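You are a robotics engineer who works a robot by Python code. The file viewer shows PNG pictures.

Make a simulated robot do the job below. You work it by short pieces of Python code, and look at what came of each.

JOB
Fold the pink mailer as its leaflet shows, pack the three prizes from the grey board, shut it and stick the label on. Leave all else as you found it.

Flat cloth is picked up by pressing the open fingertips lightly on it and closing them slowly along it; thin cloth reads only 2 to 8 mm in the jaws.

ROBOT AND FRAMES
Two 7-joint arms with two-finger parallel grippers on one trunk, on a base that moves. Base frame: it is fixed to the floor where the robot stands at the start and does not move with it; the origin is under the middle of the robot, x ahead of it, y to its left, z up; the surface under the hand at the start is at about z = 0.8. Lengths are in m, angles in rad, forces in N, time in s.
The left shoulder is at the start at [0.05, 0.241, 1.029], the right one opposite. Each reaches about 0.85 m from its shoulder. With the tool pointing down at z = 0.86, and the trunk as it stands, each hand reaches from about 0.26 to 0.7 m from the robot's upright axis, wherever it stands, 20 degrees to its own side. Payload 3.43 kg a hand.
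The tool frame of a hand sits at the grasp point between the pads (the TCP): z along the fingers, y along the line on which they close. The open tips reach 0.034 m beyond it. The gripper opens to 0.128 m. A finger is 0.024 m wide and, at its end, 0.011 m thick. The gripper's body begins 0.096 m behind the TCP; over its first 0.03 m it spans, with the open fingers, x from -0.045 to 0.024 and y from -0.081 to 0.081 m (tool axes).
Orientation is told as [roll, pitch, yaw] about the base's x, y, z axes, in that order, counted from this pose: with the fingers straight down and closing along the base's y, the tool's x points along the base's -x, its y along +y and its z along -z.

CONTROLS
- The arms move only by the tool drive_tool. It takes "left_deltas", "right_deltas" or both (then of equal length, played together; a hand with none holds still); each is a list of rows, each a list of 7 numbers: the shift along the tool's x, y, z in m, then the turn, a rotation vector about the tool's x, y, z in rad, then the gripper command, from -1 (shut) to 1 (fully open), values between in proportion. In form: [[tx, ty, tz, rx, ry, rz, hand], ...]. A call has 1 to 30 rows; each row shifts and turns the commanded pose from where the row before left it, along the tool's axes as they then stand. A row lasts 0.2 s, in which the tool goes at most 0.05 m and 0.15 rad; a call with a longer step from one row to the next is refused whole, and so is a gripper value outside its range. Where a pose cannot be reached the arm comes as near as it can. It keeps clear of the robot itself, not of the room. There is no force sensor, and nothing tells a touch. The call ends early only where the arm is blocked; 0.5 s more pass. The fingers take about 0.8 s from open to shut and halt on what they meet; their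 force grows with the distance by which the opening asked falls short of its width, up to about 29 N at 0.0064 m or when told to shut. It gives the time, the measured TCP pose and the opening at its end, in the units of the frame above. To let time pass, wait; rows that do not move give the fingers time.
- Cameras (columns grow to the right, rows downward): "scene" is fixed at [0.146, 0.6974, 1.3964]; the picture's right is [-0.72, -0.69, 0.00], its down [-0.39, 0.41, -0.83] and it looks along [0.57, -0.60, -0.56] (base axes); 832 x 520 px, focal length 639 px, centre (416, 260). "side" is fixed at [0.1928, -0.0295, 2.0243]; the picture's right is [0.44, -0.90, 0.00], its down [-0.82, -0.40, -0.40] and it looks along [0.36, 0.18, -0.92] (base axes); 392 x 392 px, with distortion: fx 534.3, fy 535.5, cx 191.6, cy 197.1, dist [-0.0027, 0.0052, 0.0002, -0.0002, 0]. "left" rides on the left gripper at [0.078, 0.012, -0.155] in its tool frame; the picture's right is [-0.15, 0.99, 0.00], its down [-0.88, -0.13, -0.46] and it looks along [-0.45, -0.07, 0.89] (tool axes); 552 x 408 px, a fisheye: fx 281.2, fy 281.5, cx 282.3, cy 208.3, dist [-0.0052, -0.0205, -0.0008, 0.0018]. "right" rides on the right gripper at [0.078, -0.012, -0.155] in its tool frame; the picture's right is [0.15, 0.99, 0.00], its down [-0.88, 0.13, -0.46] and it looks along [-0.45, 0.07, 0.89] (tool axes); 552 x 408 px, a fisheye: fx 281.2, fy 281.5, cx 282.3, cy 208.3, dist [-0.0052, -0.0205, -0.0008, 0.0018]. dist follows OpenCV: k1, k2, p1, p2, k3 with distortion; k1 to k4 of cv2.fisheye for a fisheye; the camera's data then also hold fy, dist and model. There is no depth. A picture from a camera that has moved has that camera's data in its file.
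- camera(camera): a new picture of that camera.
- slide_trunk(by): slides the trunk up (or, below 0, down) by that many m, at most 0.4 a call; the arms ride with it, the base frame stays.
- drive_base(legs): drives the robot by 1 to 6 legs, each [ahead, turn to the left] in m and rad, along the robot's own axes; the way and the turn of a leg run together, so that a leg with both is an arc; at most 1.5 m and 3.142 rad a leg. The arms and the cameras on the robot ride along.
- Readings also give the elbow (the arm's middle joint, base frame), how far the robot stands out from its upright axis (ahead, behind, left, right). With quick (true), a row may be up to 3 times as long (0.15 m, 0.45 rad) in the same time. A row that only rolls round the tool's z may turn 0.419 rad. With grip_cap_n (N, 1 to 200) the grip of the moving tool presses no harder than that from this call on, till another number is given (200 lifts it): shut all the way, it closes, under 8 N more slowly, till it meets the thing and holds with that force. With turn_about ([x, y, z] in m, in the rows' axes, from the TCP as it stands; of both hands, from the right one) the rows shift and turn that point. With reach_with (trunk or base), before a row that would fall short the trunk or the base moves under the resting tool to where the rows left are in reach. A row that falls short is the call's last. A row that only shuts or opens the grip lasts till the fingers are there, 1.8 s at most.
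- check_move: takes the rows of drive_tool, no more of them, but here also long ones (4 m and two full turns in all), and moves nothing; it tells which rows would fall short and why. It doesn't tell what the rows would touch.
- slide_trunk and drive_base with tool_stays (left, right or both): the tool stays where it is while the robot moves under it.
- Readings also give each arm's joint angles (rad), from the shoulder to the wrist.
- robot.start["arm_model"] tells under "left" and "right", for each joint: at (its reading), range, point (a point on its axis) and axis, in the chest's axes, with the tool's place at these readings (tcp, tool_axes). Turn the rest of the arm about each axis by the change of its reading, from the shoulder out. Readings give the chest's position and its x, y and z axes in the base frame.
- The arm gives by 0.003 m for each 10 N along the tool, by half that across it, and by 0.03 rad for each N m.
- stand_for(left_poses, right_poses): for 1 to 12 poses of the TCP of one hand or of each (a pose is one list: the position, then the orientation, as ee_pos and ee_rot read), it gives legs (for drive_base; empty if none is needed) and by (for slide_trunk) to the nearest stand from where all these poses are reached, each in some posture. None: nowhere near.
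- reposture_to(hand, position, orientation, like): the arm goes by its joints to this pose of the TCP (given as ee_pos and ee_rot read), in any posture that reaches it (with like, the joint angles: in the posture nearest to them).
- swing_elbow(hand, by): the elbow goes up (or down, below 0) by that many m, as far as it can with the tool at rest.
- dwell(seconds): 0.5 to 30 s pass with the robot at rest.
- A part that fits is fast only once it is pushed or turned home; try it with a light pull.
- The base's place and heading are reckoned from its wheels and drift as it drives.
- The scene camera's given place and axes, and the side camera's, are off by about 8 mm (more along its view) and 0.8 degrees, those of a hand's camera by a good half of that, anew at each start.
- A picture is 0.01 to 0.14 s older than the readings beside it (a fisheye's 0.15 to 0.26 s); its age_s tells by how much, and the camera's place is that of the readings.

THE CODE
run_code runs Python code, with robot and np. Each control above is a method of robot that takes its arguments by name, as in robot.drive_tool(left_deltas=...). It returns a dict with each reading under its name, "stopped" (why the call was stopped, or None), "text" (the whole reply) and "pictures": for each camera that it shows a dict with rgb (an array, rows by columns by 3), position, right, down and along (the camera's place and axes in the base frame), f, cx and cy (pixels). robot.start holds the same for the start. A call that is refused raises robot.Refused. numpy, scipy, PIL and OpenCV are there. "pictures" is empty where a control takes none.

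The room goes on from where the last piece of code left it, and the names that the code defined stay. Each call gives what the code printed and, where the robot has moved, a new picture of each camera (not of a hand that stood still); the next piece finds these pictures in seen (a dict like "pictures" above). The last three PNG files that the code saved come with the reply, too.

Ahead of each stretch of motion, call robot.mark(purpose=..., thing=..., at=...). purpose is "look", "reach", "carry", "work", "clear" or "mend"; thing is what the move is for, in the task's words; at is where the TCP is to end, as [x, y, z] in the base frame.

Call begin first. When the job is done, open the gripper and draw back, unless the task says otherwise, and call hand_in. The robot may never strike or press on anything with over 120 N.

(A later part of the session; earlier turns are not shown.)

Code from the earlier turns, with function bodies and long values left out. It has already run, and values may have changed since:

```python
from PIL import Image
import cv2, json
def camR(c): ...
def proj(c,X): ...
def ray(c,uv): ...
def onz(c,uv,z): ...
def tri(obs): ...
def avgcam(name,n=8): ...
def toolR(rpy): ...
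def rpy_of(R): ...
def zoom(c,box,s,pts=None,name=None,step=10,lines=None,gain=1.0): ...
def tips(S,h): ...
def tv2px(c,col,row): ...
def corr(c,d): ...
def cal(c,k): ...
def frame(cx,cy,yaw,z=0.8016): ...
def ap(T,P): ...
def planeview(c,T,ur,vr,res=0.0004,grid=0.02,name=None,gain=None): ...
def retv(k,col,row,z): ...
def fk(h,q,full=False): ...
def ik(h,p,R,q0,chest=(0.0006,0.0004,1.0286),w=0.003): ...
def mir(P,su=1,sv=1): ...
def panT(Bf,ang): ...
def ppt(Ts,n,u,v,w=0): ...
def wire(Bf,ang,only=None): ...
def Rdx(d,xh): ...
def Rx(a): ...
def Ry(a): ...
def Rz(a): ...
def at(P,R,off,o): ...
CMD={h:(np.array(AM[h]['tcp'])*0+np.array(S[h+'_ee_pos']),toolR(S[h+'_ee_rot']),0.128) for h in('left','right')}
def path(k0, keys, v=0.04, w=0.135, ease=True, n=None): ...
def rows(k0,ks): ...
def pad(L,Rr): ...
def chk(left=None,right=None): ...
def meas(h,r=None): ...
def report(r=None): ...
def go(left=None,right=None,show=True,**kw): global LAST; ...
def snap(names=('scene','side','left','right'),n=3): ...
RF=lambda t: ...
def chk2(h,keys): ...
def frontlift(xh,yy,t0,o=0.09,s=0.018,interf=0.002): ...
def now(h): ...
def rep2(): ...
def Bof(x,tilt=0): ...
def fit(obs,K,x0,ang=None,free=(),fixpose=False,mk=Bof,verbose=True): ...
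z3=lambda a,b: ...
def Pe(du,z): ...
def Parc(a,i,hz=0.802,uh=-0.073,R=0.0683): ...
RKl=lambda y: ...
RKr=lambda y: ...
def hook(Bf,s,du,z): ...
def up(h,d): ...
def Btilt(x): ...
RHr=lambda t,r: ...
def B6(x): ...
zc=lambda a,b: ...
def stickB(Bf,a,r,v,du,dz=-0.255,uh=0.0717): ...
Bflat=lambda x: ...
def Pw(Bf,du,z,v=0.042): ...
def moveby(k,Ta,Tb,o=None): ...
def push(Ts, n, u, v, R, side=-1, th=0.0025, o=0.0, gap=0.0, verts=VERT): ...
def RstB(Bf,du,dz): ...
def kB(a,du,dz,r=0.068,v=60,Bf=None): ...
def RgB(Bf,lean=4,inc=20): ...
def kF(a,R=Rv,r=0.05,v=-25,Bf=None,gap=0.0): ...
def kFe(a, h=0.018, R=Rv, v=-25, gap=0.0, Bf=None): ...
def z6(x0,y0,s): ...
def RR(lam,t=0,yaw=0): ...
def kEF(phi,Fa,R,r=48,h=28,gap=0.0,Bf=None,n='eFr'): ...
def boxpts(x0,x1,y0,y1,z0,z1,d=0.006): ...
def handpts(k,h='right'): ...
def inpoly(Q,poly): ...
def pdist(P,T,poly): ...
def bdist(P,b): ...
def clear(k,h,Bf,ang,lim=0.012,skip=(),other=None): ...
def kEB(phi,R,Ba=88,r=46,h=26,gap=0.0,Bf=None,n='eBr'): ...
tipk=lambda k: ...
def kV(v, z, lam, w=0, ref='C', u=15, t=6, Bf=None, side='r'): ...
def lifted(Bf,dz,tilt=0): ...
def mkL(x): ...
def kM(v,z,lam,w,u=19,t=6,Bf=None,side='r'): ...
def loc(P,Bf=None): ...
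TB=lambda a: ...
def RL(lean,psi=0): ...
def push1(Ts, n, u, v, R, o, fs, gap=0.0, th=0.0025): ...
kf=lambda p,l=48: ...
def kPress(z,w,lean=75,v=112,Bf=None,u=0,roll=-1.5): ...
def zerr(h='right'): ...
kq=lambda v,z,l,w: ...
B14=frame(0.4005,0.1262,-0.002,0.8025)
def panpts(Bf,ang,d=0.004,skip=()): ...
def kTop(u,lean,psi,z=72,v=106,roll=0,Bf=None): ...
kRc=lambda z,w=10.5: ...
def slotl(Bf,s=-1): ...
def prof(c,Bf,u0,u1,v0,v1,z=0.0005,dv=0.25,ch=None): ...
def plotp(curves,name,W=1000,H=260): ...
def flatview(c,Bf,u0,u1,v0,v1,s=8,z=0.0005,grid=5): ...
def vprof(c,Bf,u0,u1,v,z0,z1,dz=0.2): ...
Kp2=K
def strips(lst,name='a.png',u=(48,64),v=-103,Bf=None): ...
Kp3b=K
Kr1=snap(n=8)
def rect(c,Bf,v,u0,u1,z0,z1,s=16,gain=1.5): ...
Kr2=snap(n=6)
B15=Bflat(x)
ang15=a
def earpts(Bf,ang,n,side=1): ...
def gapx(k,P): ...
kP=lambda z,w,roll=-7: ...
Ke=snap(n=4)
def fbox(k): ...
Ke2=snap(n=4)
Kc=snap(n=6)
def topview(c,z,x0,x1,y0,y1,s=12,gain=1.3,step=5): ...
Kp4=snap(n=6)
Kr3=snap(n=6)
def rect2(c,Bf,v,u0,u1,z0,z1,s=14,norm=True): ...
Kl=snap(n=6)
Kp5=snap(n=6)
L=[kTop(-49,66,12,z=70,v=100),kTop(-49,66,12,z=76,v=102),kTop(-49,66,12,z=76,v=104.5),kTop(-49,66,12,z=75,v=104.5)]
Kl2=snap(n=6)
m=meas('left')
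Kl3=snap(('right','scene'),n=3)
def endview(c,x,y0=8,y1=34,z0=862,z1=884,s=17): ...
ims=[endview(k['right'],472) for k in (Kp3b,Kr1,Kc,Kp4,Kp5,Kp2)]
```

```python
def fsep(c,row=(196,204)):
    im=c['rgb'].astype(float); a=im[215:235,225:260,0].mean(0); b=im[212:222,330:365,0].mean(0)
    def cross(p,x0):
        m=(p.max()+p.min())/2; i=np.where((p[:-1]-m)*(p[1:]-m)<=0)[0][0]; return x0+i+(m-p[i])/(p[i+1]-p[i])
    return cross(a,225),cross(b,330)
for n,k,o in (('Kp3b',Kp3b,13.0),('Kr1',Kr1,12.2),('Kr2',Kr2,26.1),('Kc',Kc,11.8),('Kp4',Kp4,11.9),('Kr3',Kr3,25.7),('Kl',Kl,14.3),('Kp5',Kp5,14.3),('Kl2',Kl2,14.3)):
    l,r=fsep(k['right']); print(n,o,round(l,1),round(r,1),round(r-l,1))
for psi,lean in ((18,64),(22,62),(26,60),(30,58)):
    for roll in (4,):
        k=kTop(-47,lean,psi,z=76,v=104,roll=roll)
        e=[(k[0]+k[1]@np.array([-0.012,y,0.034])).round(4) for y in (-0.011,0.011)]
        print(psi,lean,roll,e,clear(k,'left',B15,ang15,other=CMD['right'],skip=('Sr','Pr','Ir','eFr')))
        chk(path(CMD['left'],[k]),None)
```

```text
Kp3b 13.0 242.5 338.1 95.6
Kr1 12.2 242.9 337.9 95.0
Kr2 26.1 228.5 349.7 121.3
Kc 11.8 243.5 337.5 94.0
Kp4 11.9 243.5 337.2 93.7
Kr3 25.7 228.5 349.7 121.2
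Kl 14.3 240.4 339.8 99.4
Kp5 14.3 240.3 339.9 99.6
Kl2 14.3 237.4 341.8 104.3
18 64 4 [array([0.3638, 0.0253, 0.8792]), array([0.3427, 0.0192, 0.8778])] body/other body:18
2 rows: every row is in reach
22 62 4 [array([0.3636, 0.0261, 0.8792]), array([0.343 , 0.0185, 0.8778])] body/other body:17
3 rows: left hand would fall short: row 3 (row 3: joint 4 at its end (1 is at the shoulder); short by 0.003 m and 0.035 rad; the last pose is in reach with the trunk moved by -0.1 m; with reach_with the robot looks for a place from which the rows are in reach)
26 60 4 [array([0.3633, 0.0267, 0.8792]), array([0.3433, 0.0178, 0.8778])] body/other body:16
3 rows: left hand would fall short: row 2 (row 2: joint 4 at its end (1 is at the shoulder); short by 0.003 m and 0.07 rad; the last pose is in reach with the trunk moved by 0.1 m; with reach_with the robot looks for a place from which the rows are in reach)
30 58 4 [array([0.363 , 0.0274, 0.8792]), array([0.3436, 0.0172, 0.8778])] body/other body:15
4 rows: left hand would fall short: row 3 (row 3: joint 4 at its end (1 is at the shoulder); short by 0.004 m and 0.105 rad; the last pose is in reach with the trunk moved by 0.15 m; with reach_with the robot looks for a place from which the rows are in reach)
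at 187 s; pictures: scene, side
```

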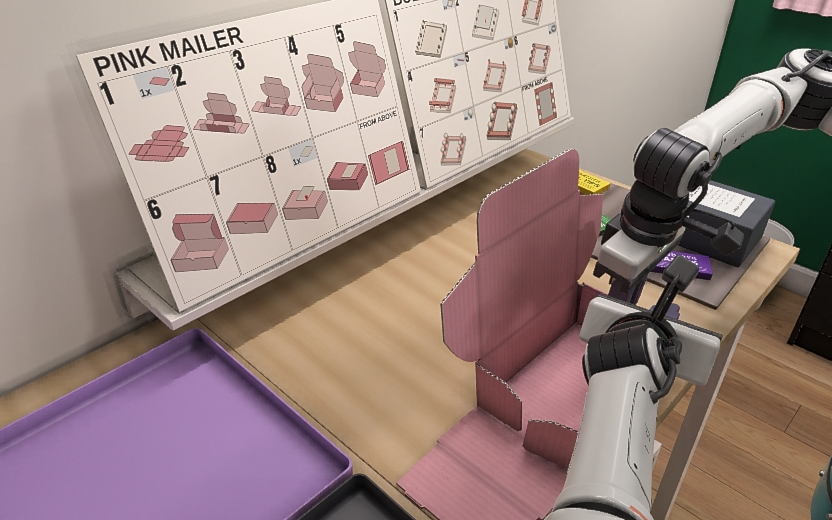

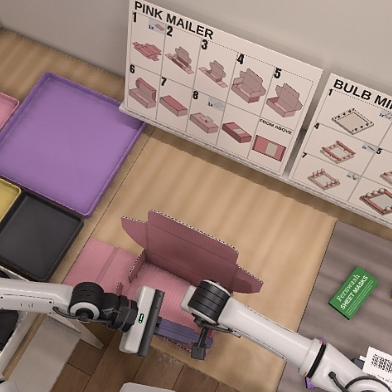

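```python
kT=lambda z,v=105: kTop(-47,64,18,z=z,v=v,roll=-3)
L=path(CMD['left'],[kT(76.5)],n=2,ease=False); L+=[L[-1]]*2
R=[kRc(19,11.7)]*4
robot.mark(purpose='mend',thing='right inner wall of the pink mailer',at=list(L[-1][0]))
go(L,R)
Kl4=snap(n=6)
def edge(h='left'):
    m=meas(h); return [(m[0]+m[1]@np.array([-0.012,y,0.034])).round(4) for y in (-0.008,0,0.008)]
print(edge()); l,r=fsep(Kl4['right']); print(11.85+(r-l-93.85)/1.94, Kl4['right']['position'])
Image.fromarray(np.hstack([topview(k['right'],873,320,385,0,45,11) for k in (Kr3,Kl,Kl4)])).save('a.png')
zoom(Kl4['right'],(260,50,380,180),8,name='b.png',lines=fbox(meas('left')),gain=1.3)
ims=[rect2(k['left'],B15,-104,30,78,-12,16) for k in (Kl,Kl4)]
Image.fromarray(np.hstack(ims)).save('c.png')
```

```text
>> ["left joints allow a turn about the tool's z of: [4.363, -2.967]", "right joints allow a turn about the tool's z of: [5.061, -1.396]"]
left pos [0.3464 0.0453 0.9043] err mm [ 0.3 -0.3 -0.4] rot err deg [-0.16  0.24 -0.22] open 0.0 q [ 1.98  1.19 -2.1   2.49 -1.62  0.24  0.08]
right pos [0.4153 0.0221 0.8556] err mm [2.6 1.2 0.4] rot err deg [ 0.3  -0.07 -0.03] open 0.0123 q [ 1.83  0.11 -1.66  1.64 -1.43  1.58 -1.62]
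t 187.8 stopped None chest [-0.0005, 0.0002, 1.0281] base [-0.0007, -0.0022, -0.001]
[array([0.3609, 0.0235, 0.8782]), array([0.3534, 0.0209, 0.8787]), array([0.3458, 0.0183, 0.8791])]
12.424717217879302 [0.32595001 0.01849841 0.99146871]
at 188 s; pictures: scene, left, side, a.png, b.png, c.png
```

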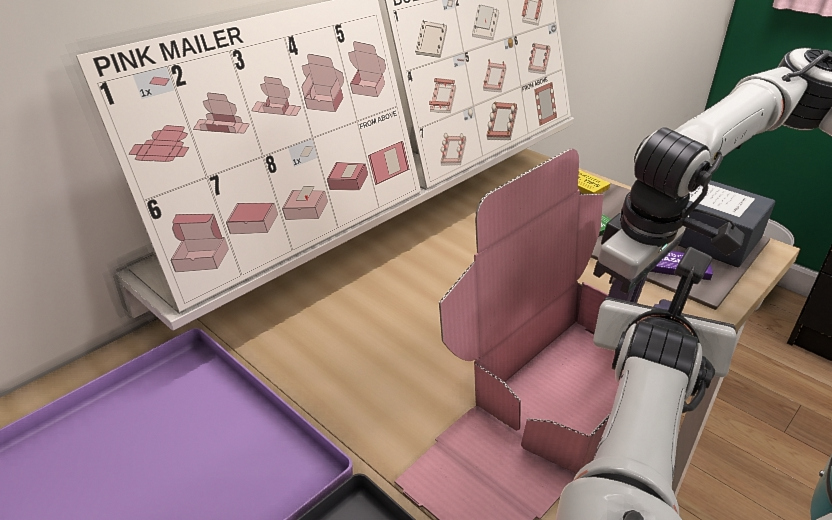

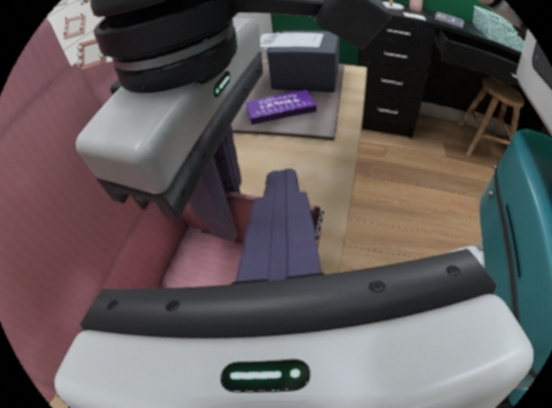

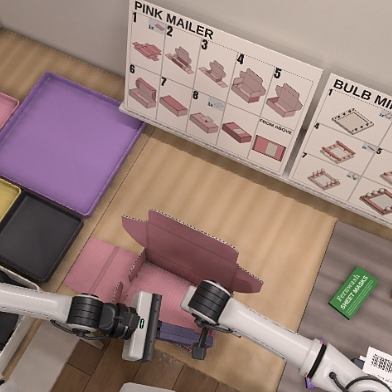

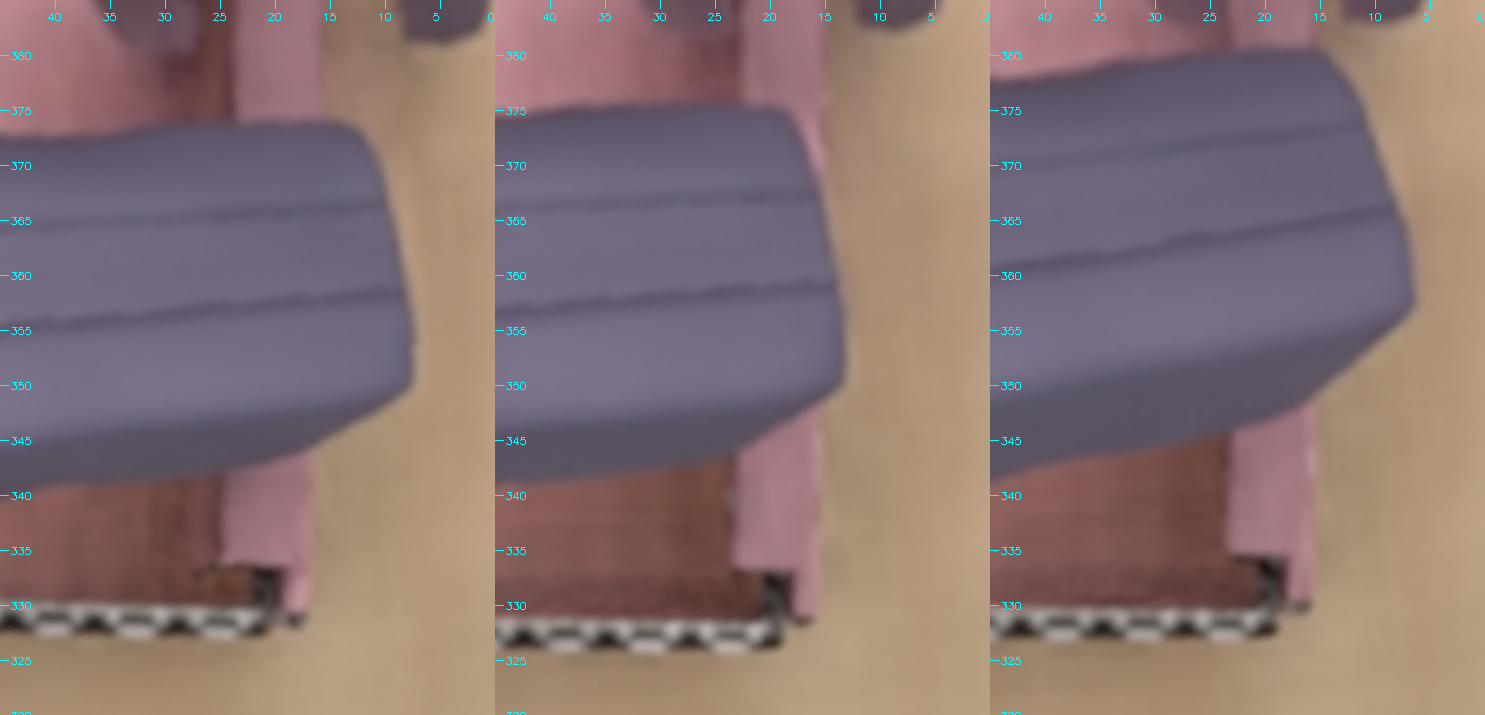

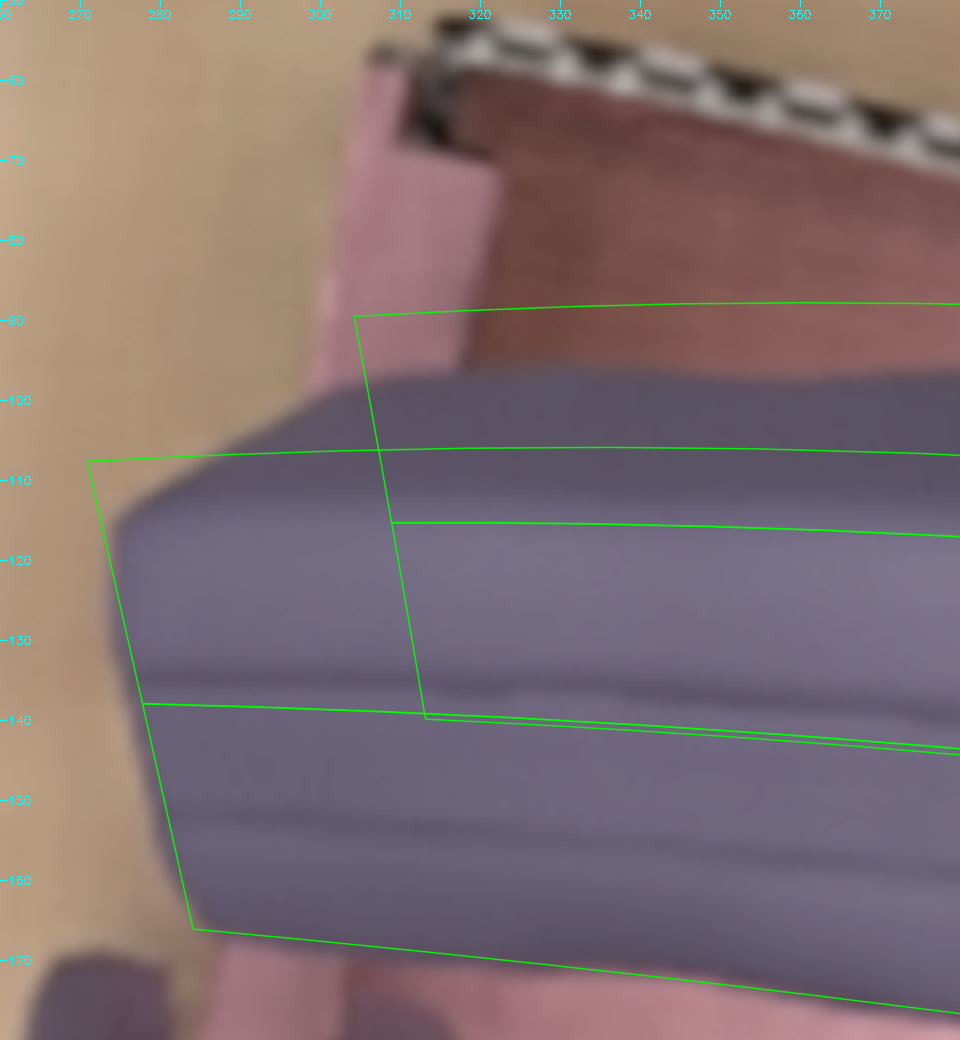

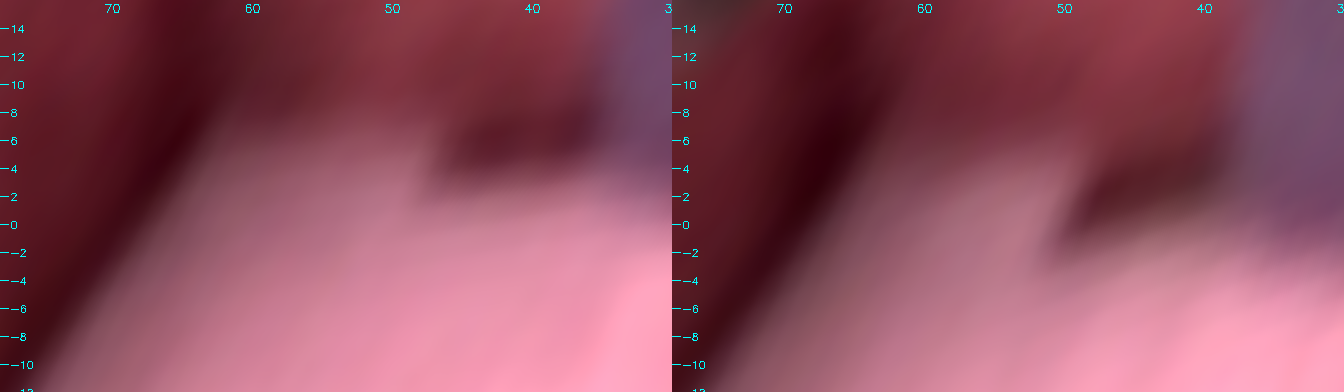

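```python
L=[kT(75,103),kT(72,103),kT(68,103),kT(64,103),kT(63,103),kT(63,103)]
robot.mark(purpose='work',thing='right inner wall of the pink mailer',at=list(L[-1][0]))
go(L,None)
Kp6=snap(n=6)
print(edge()); l,r=fsep(Kp6['right']); print(11.85+(r-l-93.85)/1.94, Kp6['right']['position'])
Image.fromarray(np.hstack([topview(k['right'],873,320,385,0,45,11) for k in (Kl4,Kp6)])).save('a.png')
strips([('l4',Kl4),('p6',Kp6)],'b.png')
ims=[np.hstack([rect2(k['left'],B15,-104,30,78,-12,16) for k in (Kl4,Kp6)]),np.hstack([rect2(k['scene'],B15,-104,30,78,-12,16) for k in (Kl4,Kp6)])]
Image.fromarray(np.vstack(ims)).save('c.png')
```

```text
>> ["left joints allow a turn about the tool's z of: [4.189, -2.967]"]
left pos [0.3462 0.0458 0.8988] err mm [ 0.1 -1.8  7.6] rot err deg [-1.29 -0.72 -0.09] open 0.0 q [ 1.94  1.2  -2.11  2.49 -1.67  0.21  0.07]
right pos [0.4152 0.0221 0.8552] err mm [2.5 1.2 0. ] rot err deg [ 0.41 -0.3   0.04] open 0.0124 q [ 1.82  0.11 -1.66  1.64 -1.44  1.58 -1.62]
t 189.1 stopped None chest [-0.0009, 0.0002, 1.0283] base [-0.0007, -0.0022, -0.001]
[array([0.3612, 0.0235, 0.8734]), array([0.3537, 0.0209, 0.8738]), array([0.3461, 0.0183, 0.8741])]
12.383302508248574 [0.3245772  0.018199   0.99108026]
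at 189 s; pictures: scene, left, side, a.png, b.png, c.png
```

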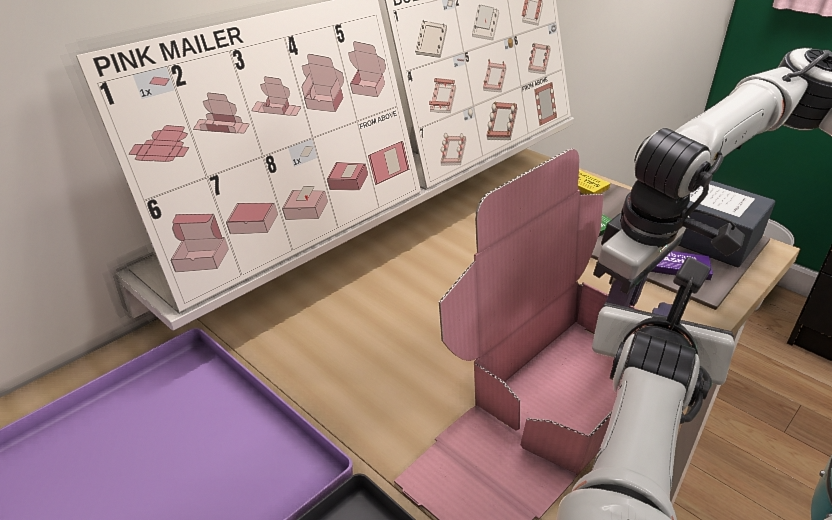

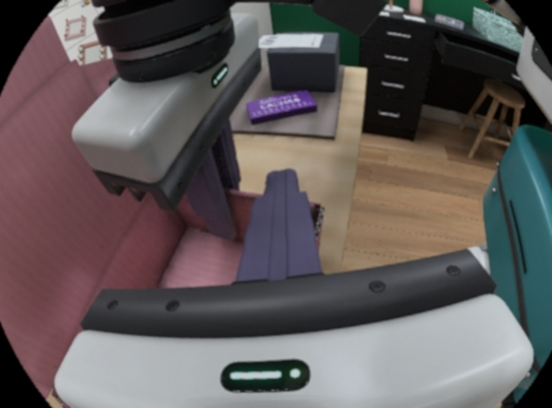

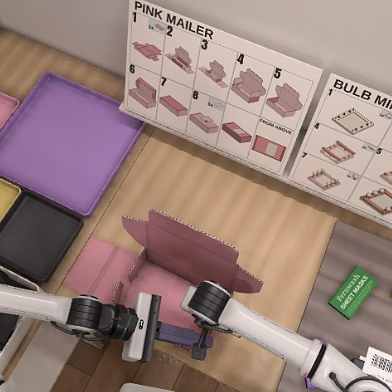

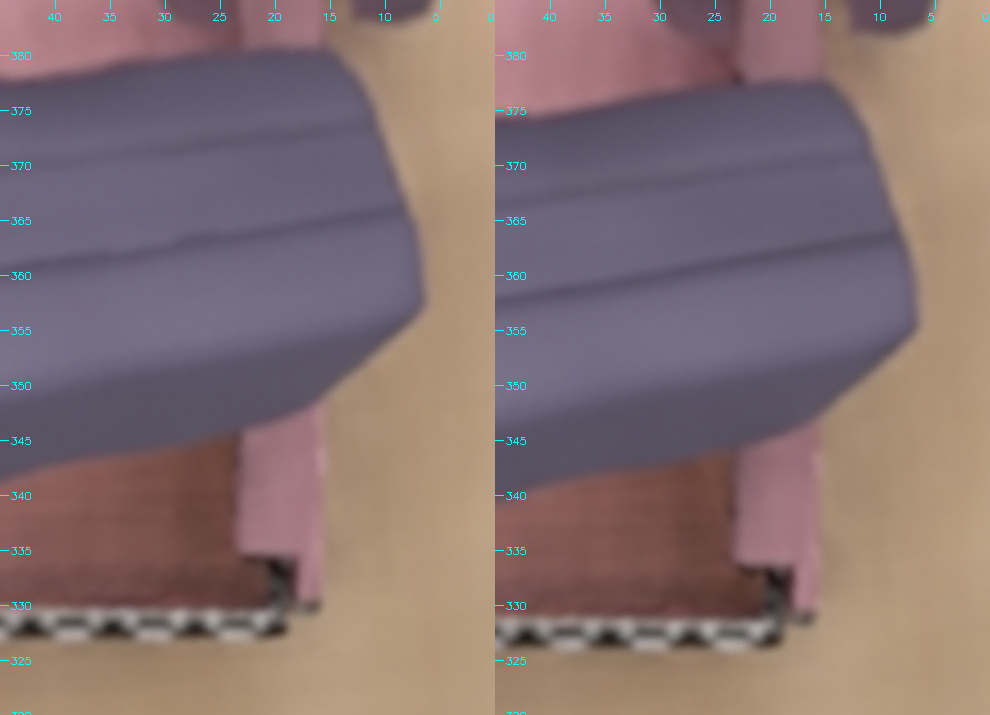

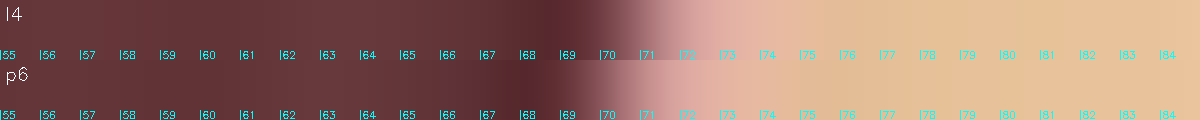

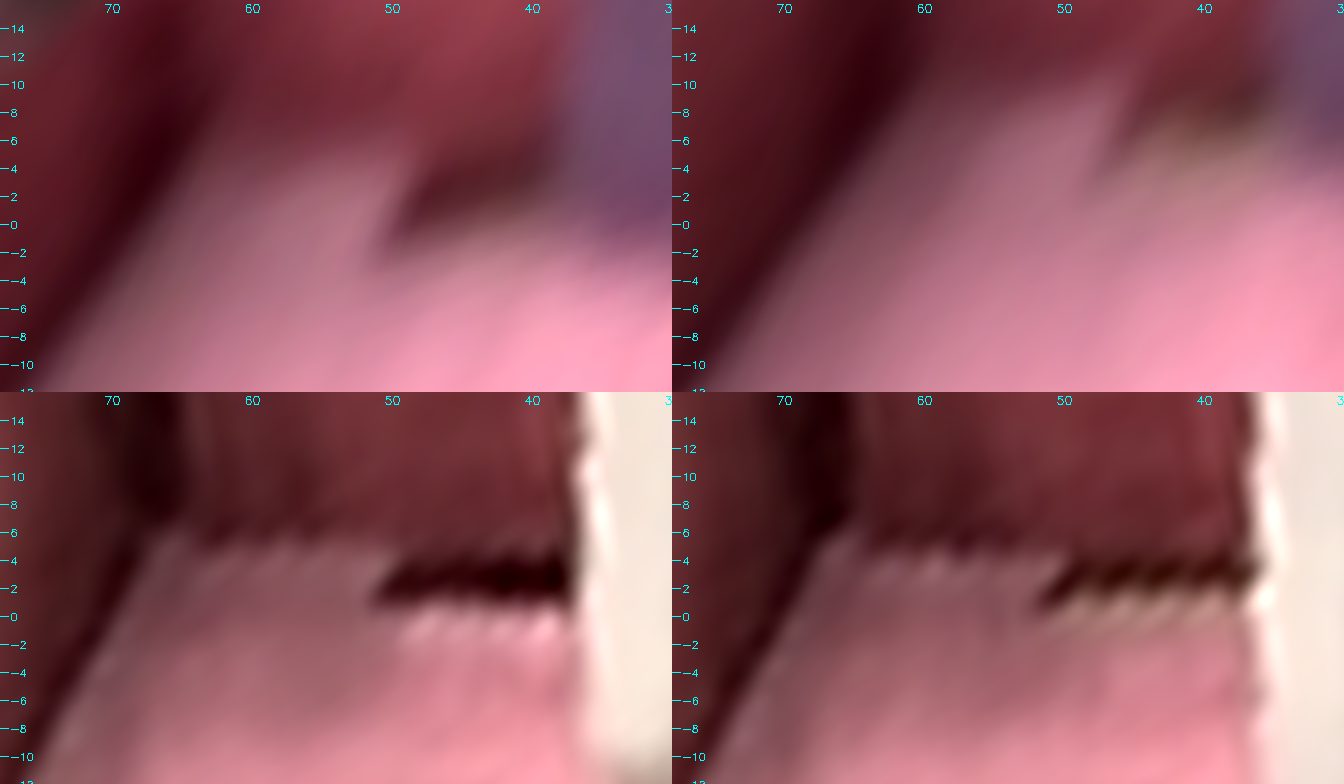

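```python
R=[kRc(19,14.8)]*4
robot.mark(purpose='work',thing='right inner wall of the pink mailer',at=list(R[-1][0]))
go(None,R)
Kp7=snap(n=6)
print(edge()); l,r=fsep(Kp7['right']); print(11.85+(r-l-93.85)/1.94, Kp7['right']['position'])
Image.fromarray(np.hstack([topview(k['right'],873,320,385,0,45,11) for k in (Kp6,Kp7)]+[cv2.resize(endview(Kp7['right'],472),(715*26//22,715))])).save('a.png')
strips([('l4',Kl4),('p6',Kp6),('p7',Kp7)],'b.png')
ims=[np.hstack([rect2(k['left'],B15,-104,30,78,-12,16) for k in (Kp6,Kp7)]),np.hstack([rect2(k['scene'],B15,-104,30,78,-12,16) for k in (Kp6,Kp7)])]
Image.fromarray(np.vstack(ims)).save('c.png')
```

```text
>> ["right joints allow a turn about the tool's z of: [5.061, -1.396]"]
left pos [0.3462 0.046  0.8984] err mm [ 0.1 -1.6  7.2] rot err deg [-1.28 -0.61 -0.24] open 0.0 q [ 1.94  1.2  -2.11  2.49 -1.67  0.21  0.07]
right pos [0.4143 0.0222 0.8557] err mm [1.6 1.3 0.5] rot err deg [-0.04 -0.25 -0.06] open 0.0147 q [ 1.83  0.11 -1.66  1.64 -1.43  1.58 -1.62]
t 190.6 stopped None chest [-0.0003, -0.0013, 1.0274] base [-0.0007, -0.0022, -0.001]
[array([0.3611, 0.0237, 0.873 ]), array([0.3535, 0.0211, 0.8734]), array([0.346 , 0.0185, 0.8737])]
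15.04595181600395 [0.3243448  0.02012585 0.99280336]
at 191 s; pictures: scene, side, a.png, b.png, c.png
```

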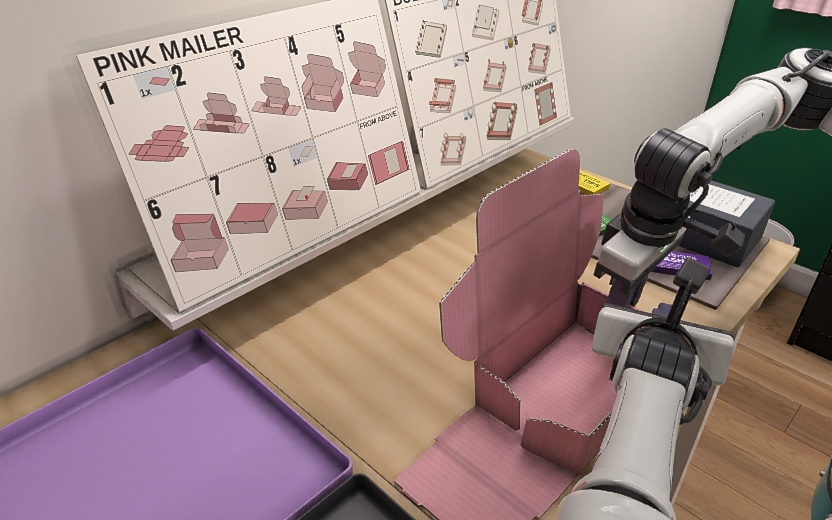

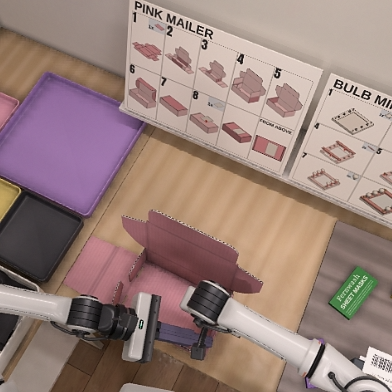

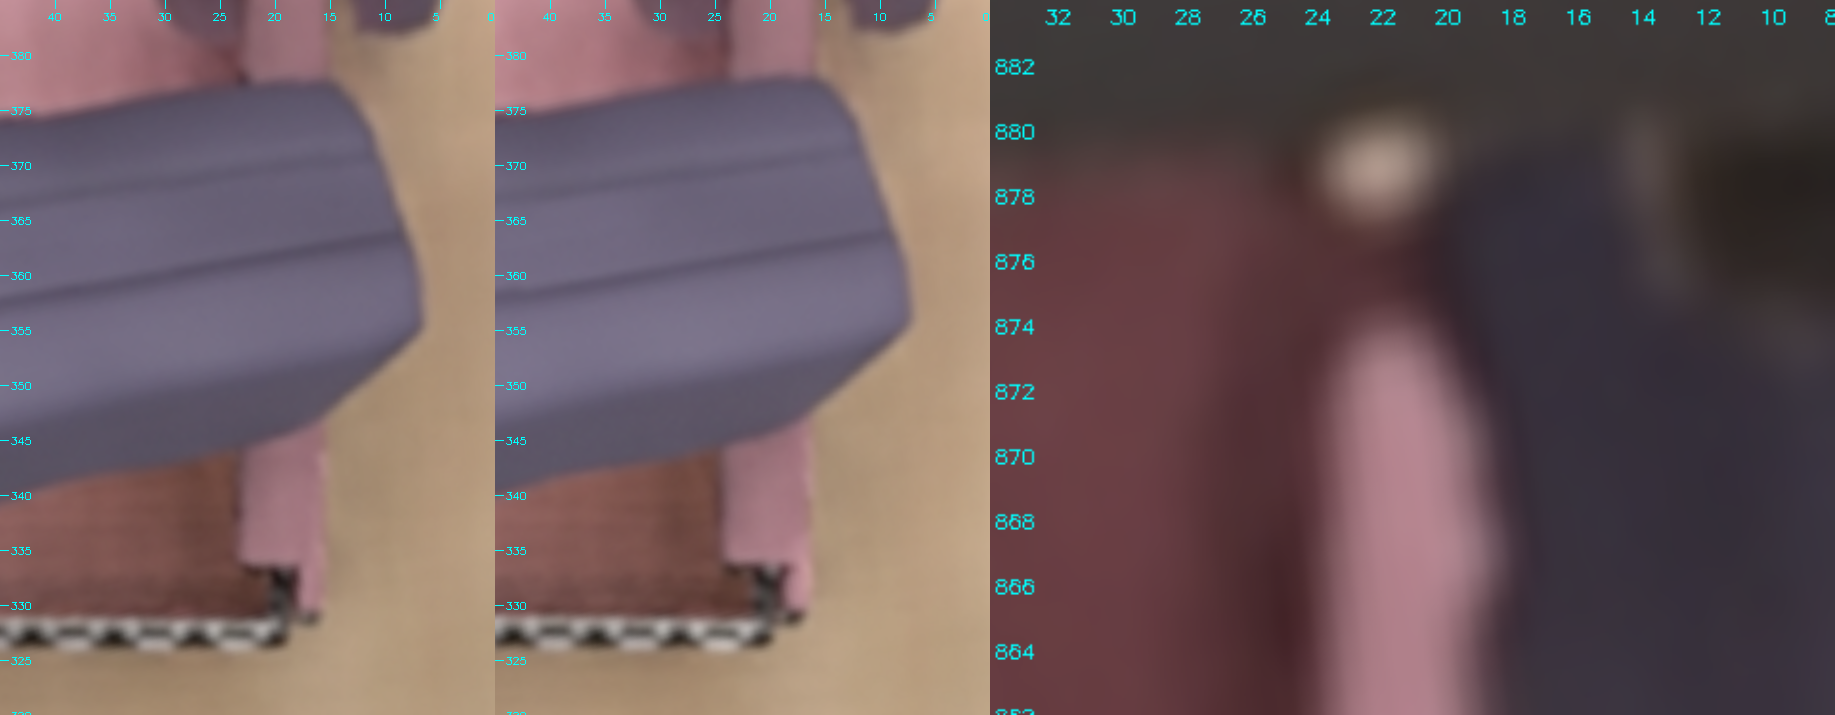

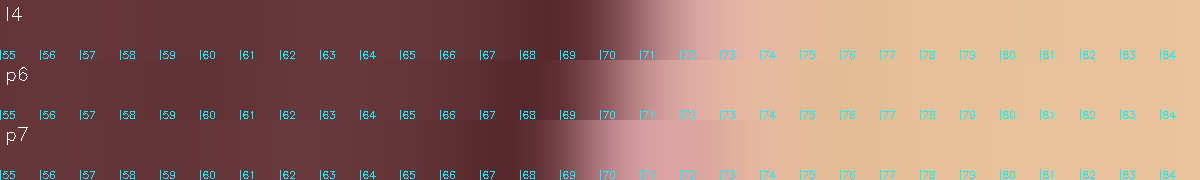

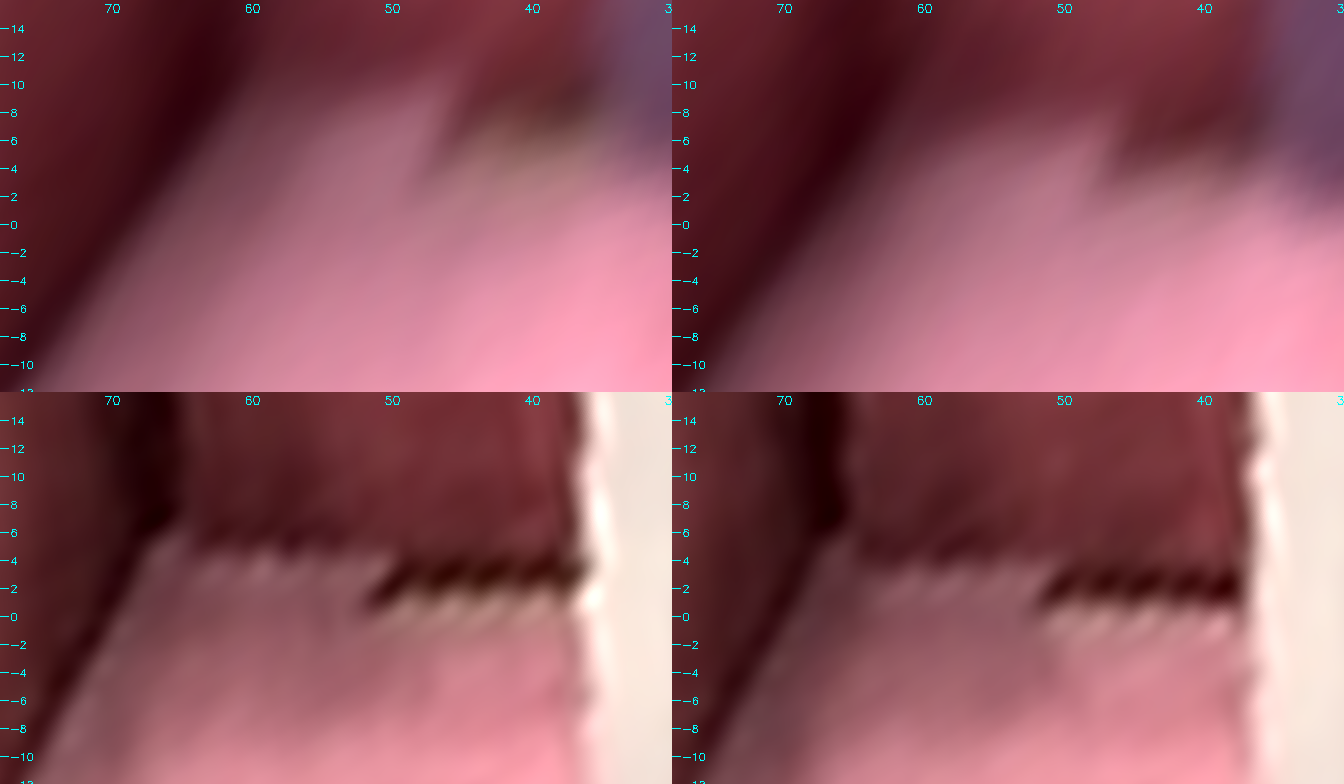

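```python
kRo=lambda z,w,w0=14.4: kM(108.2+(w-w0)/2,z,-5,w,u=16,Bf=B14)
R=[(kRo(19,15)[0],kRo(19,15)[1],0.018),(kRo(19,18)[0],kRo(19,15)[1],0.022),kRo(19,22),kRo(19,22)]
robot.mark(purpose='work',thing='right inner wall of the pink mailer',at=list(R[-1][0]))
go(None,R)
Kp8=snap(n=6)
print(edge()); l,r=fsep(Kp8['right']); print(11.85+(r-l-93.85)/1.94, Kp8['right']['position'])
Image.fromarray(np.hstack([endview(k['right'],472) for k in (Kr2,Kr3,Kp8)])).save('a.png')
strips([('l4',Kl4),('p6',Kp6),('p7',Kp7),('p8',Kp8)],'b.png')
ims=[np.hstack([rect2(k['left'],B15,-104,30,78,-12,16) for k in (Kp7,Kp8)]),np.hstack([rect2(k['scene'],B15,-104,30,78,-12,16) for k in (Kp7,Kp8)])]
Image.fromarray(np.vstack(ims)).save('c.png')
```

```text
>> ["right joints allow a turn about the tool's z of: [5.061, -1.396]"]
left pos [0.3474 0.0461 0.8983] err mm [ 1.3 -1.5  7.1] rot err deg [-1.23 -0.59 -0.12] open 0.0 q [ 1.94  1.2  -2.11  2.49 -1.67  0.21  0.07]
right pos [0.4129 0.0184 0.855 ] err mm [ 0.2  1.3 -0.2] rot err deg [ 0.24 -0.25 -0.15] open 0.0217 q [ 1.83  0.12 -1.66  1.65 -1.44  1.58 -1.62]
t 191.6 stopped None chest [-0.0003, -0.0013, 1.0274] base [-0.0007, -0.0022, -0.001]
[array([0.3623, 0.0239, 0.8729]), array([0.3548, 0.0213, 0.8732]), array([0.3472, 0.0187, 0.8736])]
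22.53854660993835 [0.32338855 0.0161645  0.99150273]
at 192 s; pictures: scene, right, side, a.png, b.png, c.png
```

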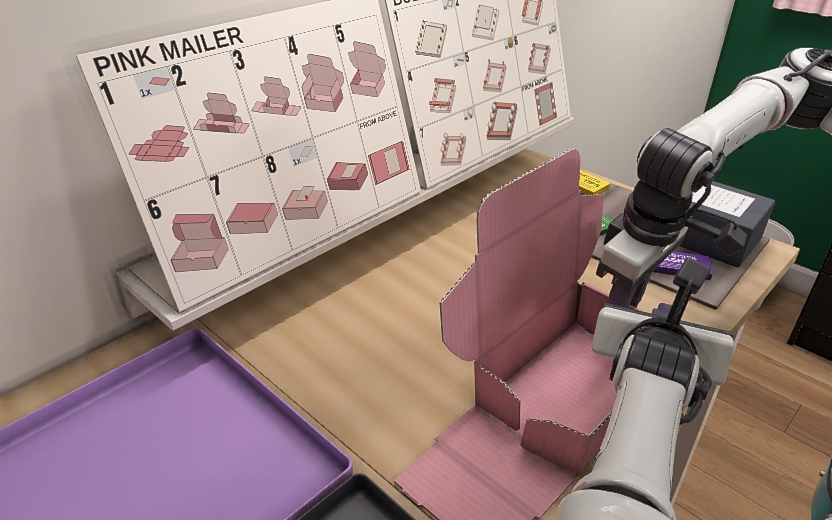

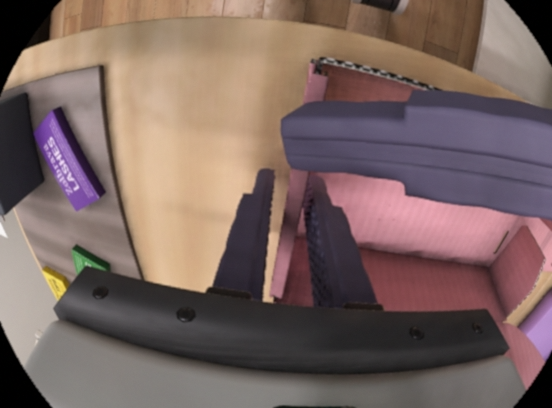

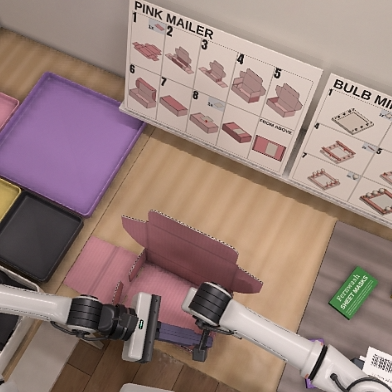

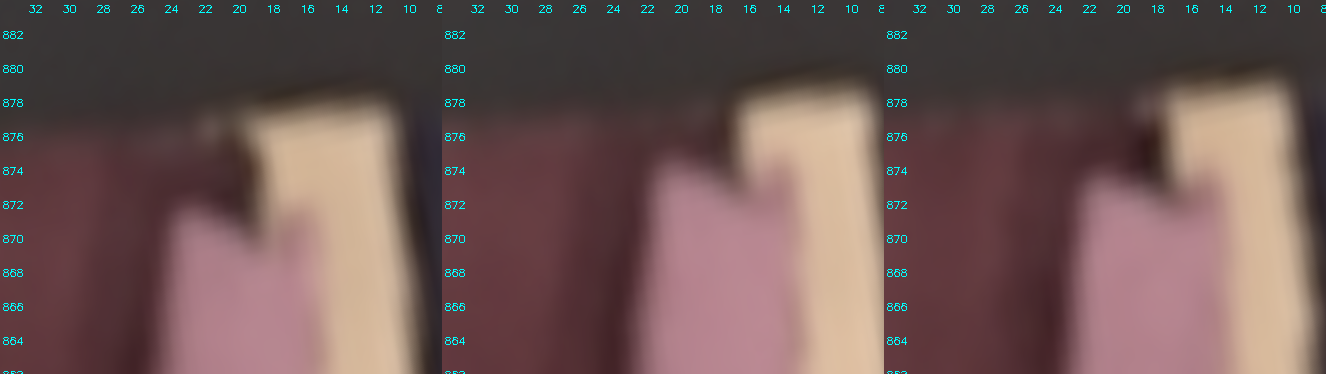

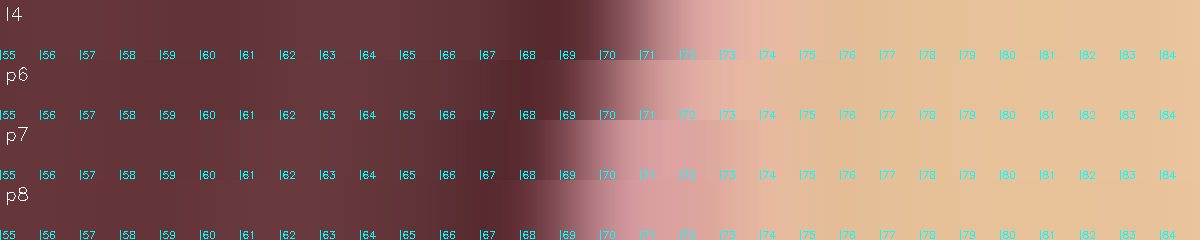

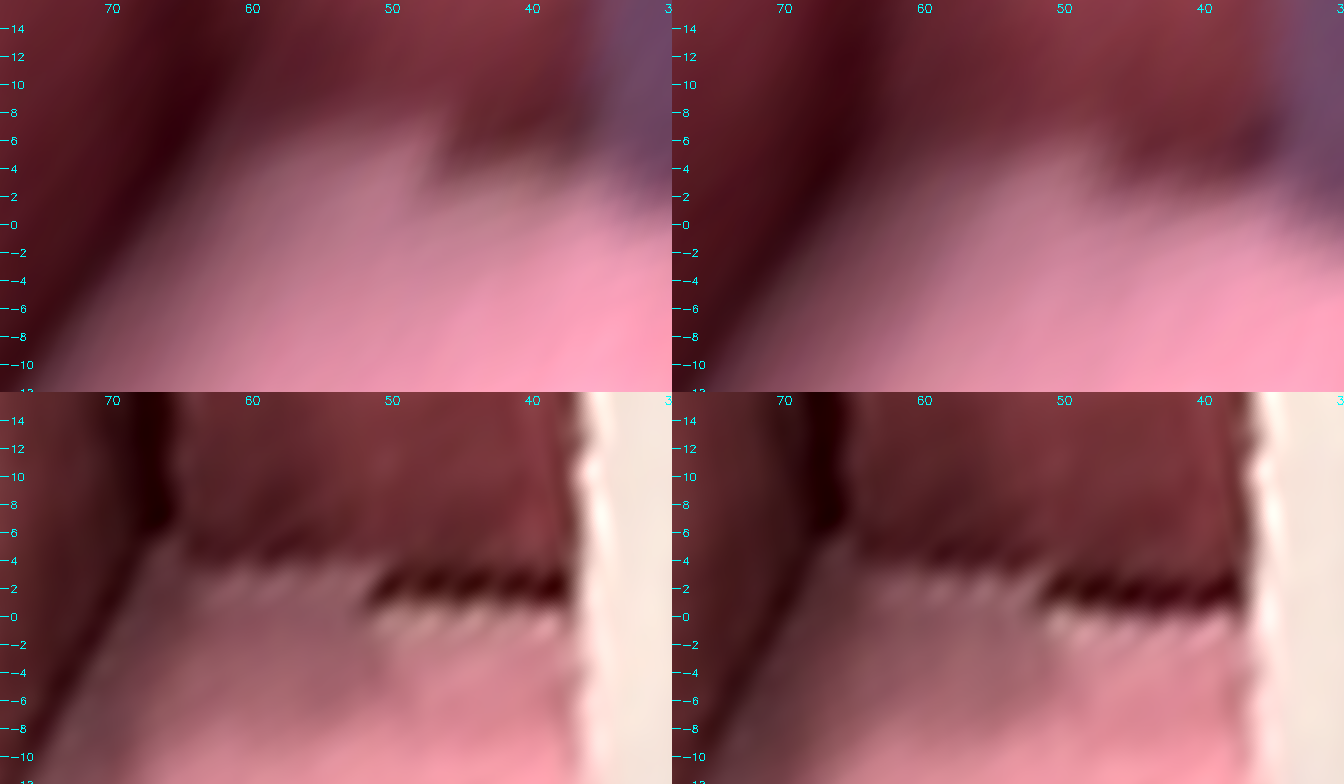

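```python
L=[kT(61,102),kT(59,101),kT(57,100.5),kT(57,100.5),kT(57,100.5)]
R=[kRo(19,22,13.0)]*5
robot.mark(purpose='work',thing='right inner wall of the pink mailer',at=list(L[-1][0]))
go(L,R)
Kp9=snap(n=6)
print(edge()); l,r=fsep(Kp9['right']); print(11.85+(r-l-93.85)/1.94, Kp9['right']['position'])
Image.fromarray(np.hstack([endview(k['right'],472) for k in (Kr3,Kp8,Kp9)])).save('a.png')
strips([('l4',Kl4),('p7',Kp7),('p8',Kp8),('p9',Kp9)],'b.png')
ims=[np.hstack([rect2(k['left'],B15,-104,30,78,-12,16) for k in (Kp8,Kp9)]),np.hstack([rect2(k['scene'],B15,-104,30,78,-12,16) for k in (Kp8,Kp9)])]
Image.fromarray(np.vstack(ims)).save('c.png')
```

```text
>> ["left joints allow a turn about the tool's z of: [4.189, -2.967]", "right joints allow a turn about the tool's z of: [5.061, -1.396]"]
left pos [0.3468 0.0465 0.8978] err mm [ 0.7 -3.6 12.6] rot err deg [-2.07 -1.24 -0.35] open 0.0 q [ 1.92  1.21 -2.12  2.49 -1.67  0.18  0.04]
right pos [0.4126 0.0177 0.854 ] err mm [-0.1  1.3 -1.2] rot err deg [ 0.24 -0.25 -0.15] open 0.0223 q [ 1.83  0.12 -1.66  1.66 -1.44  1.58 -1.62]
t 192.8 stopped None chest [-0.0005, -0.0015, 1.0275] base [-0.0007, -0.0022, -0.001]
[array([0.3619, 0.0238, 0.8729]), array([0.3544, 0.0213, 0.8732]), array([0.3468, 0.0187, 0.8735])]
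22.64247759252327 [0.32117661 0.0154579  0.99080085]
at 194 s; pictures: scene, side, a.png, b.png, c.png
```

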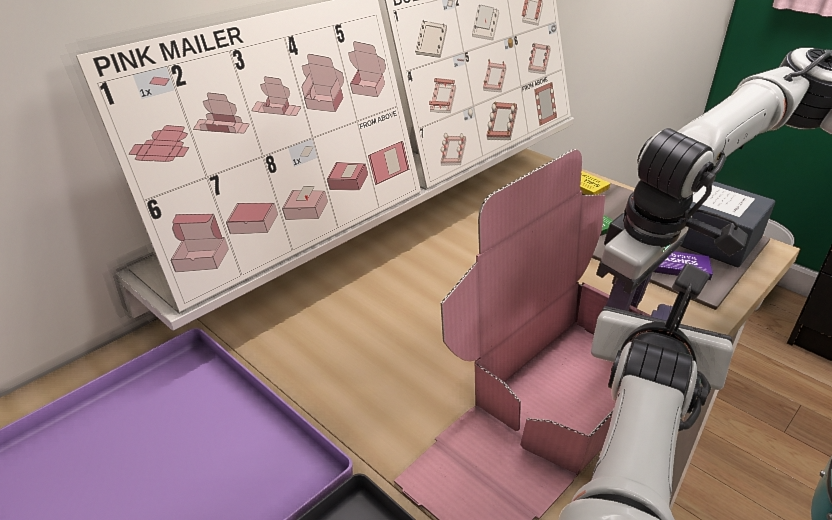

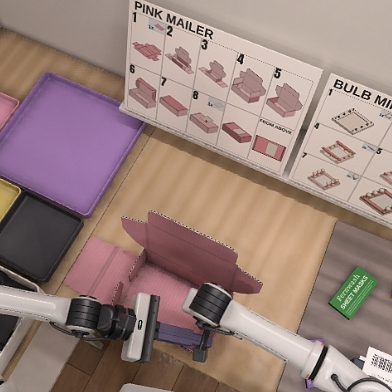

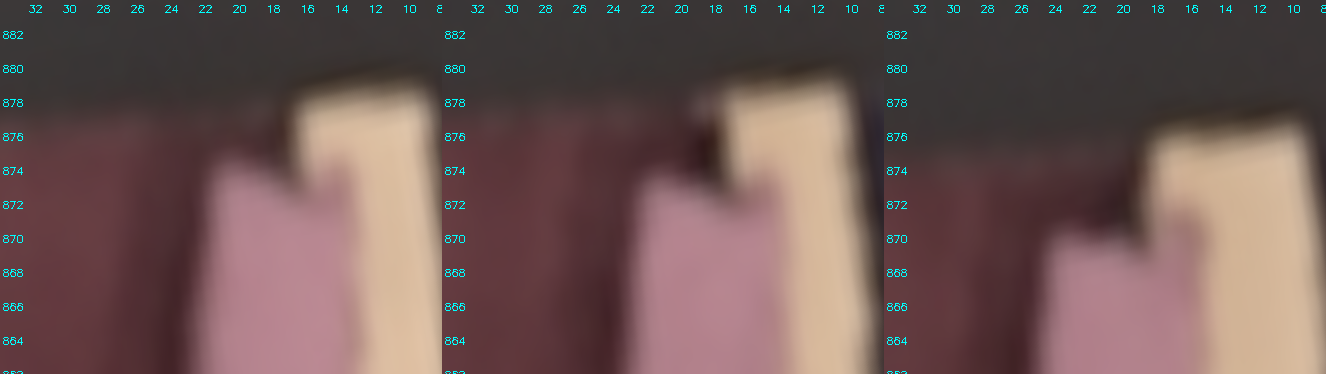

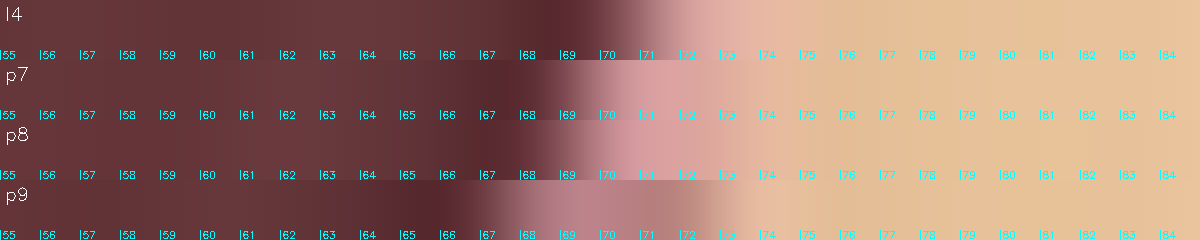

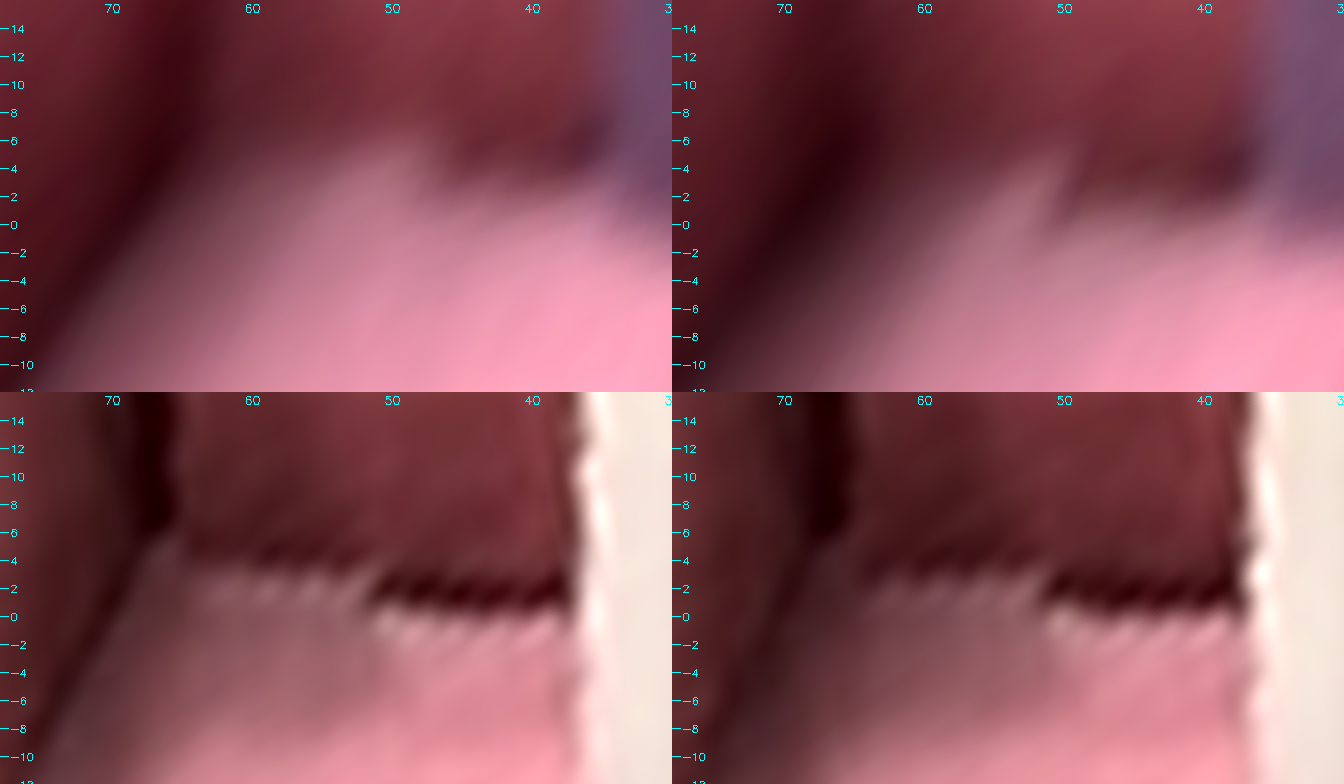

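```python
LAST=robot.dwell(seconds=2.0); report()
Kp10=snap(n=6)
print(edge())
Image.fromarray(np.hstack([endview(k['right'],472) for k in (Kp8,Kp9,Kp10)])).save('a.png')
strips([('p7',Kp7),('p8',Kp8),('p9',Kp9),('p10',Kp10)],'b.png')
Image.fromarray(np.hstack([zoom(k['scene'],(560,140,610,200),7) for k in (Kl4,Kp8,Kp9,Kp10)])).save('c.png')
```

```text
left pos [0.3468 0.0467 0.8975] err mm [ 0.7 -3.4 12.3] rot err deg [-2.11 -1.29 -0.13] open 0.0 q [ 1.92  1.21 -2.12  2.49 -1.67  0.18  0.04]
right pos [0.4126 0.0176 0.8542] err mm [-0.1  1.2 -1. ] rot err deg [ 0.24 -0.25 -0.15] open 0.0223 q [ 1.83  0.13 -1.66  1.66 -1.44  1.58 -1.62]
t 195.8 stopped None chest [-0.0005, -0.0015, 1.0275] base [-0.0007, -0.0022, -0.001]
[array([0.362 , 0.0241, 0.8726]), array([0.3545, 0.0215, 0.8729]), array([0.3469, 0.0189, 0.8732])]
at 196 s; pictures: scene, side, a.png, b.png, c.png
```

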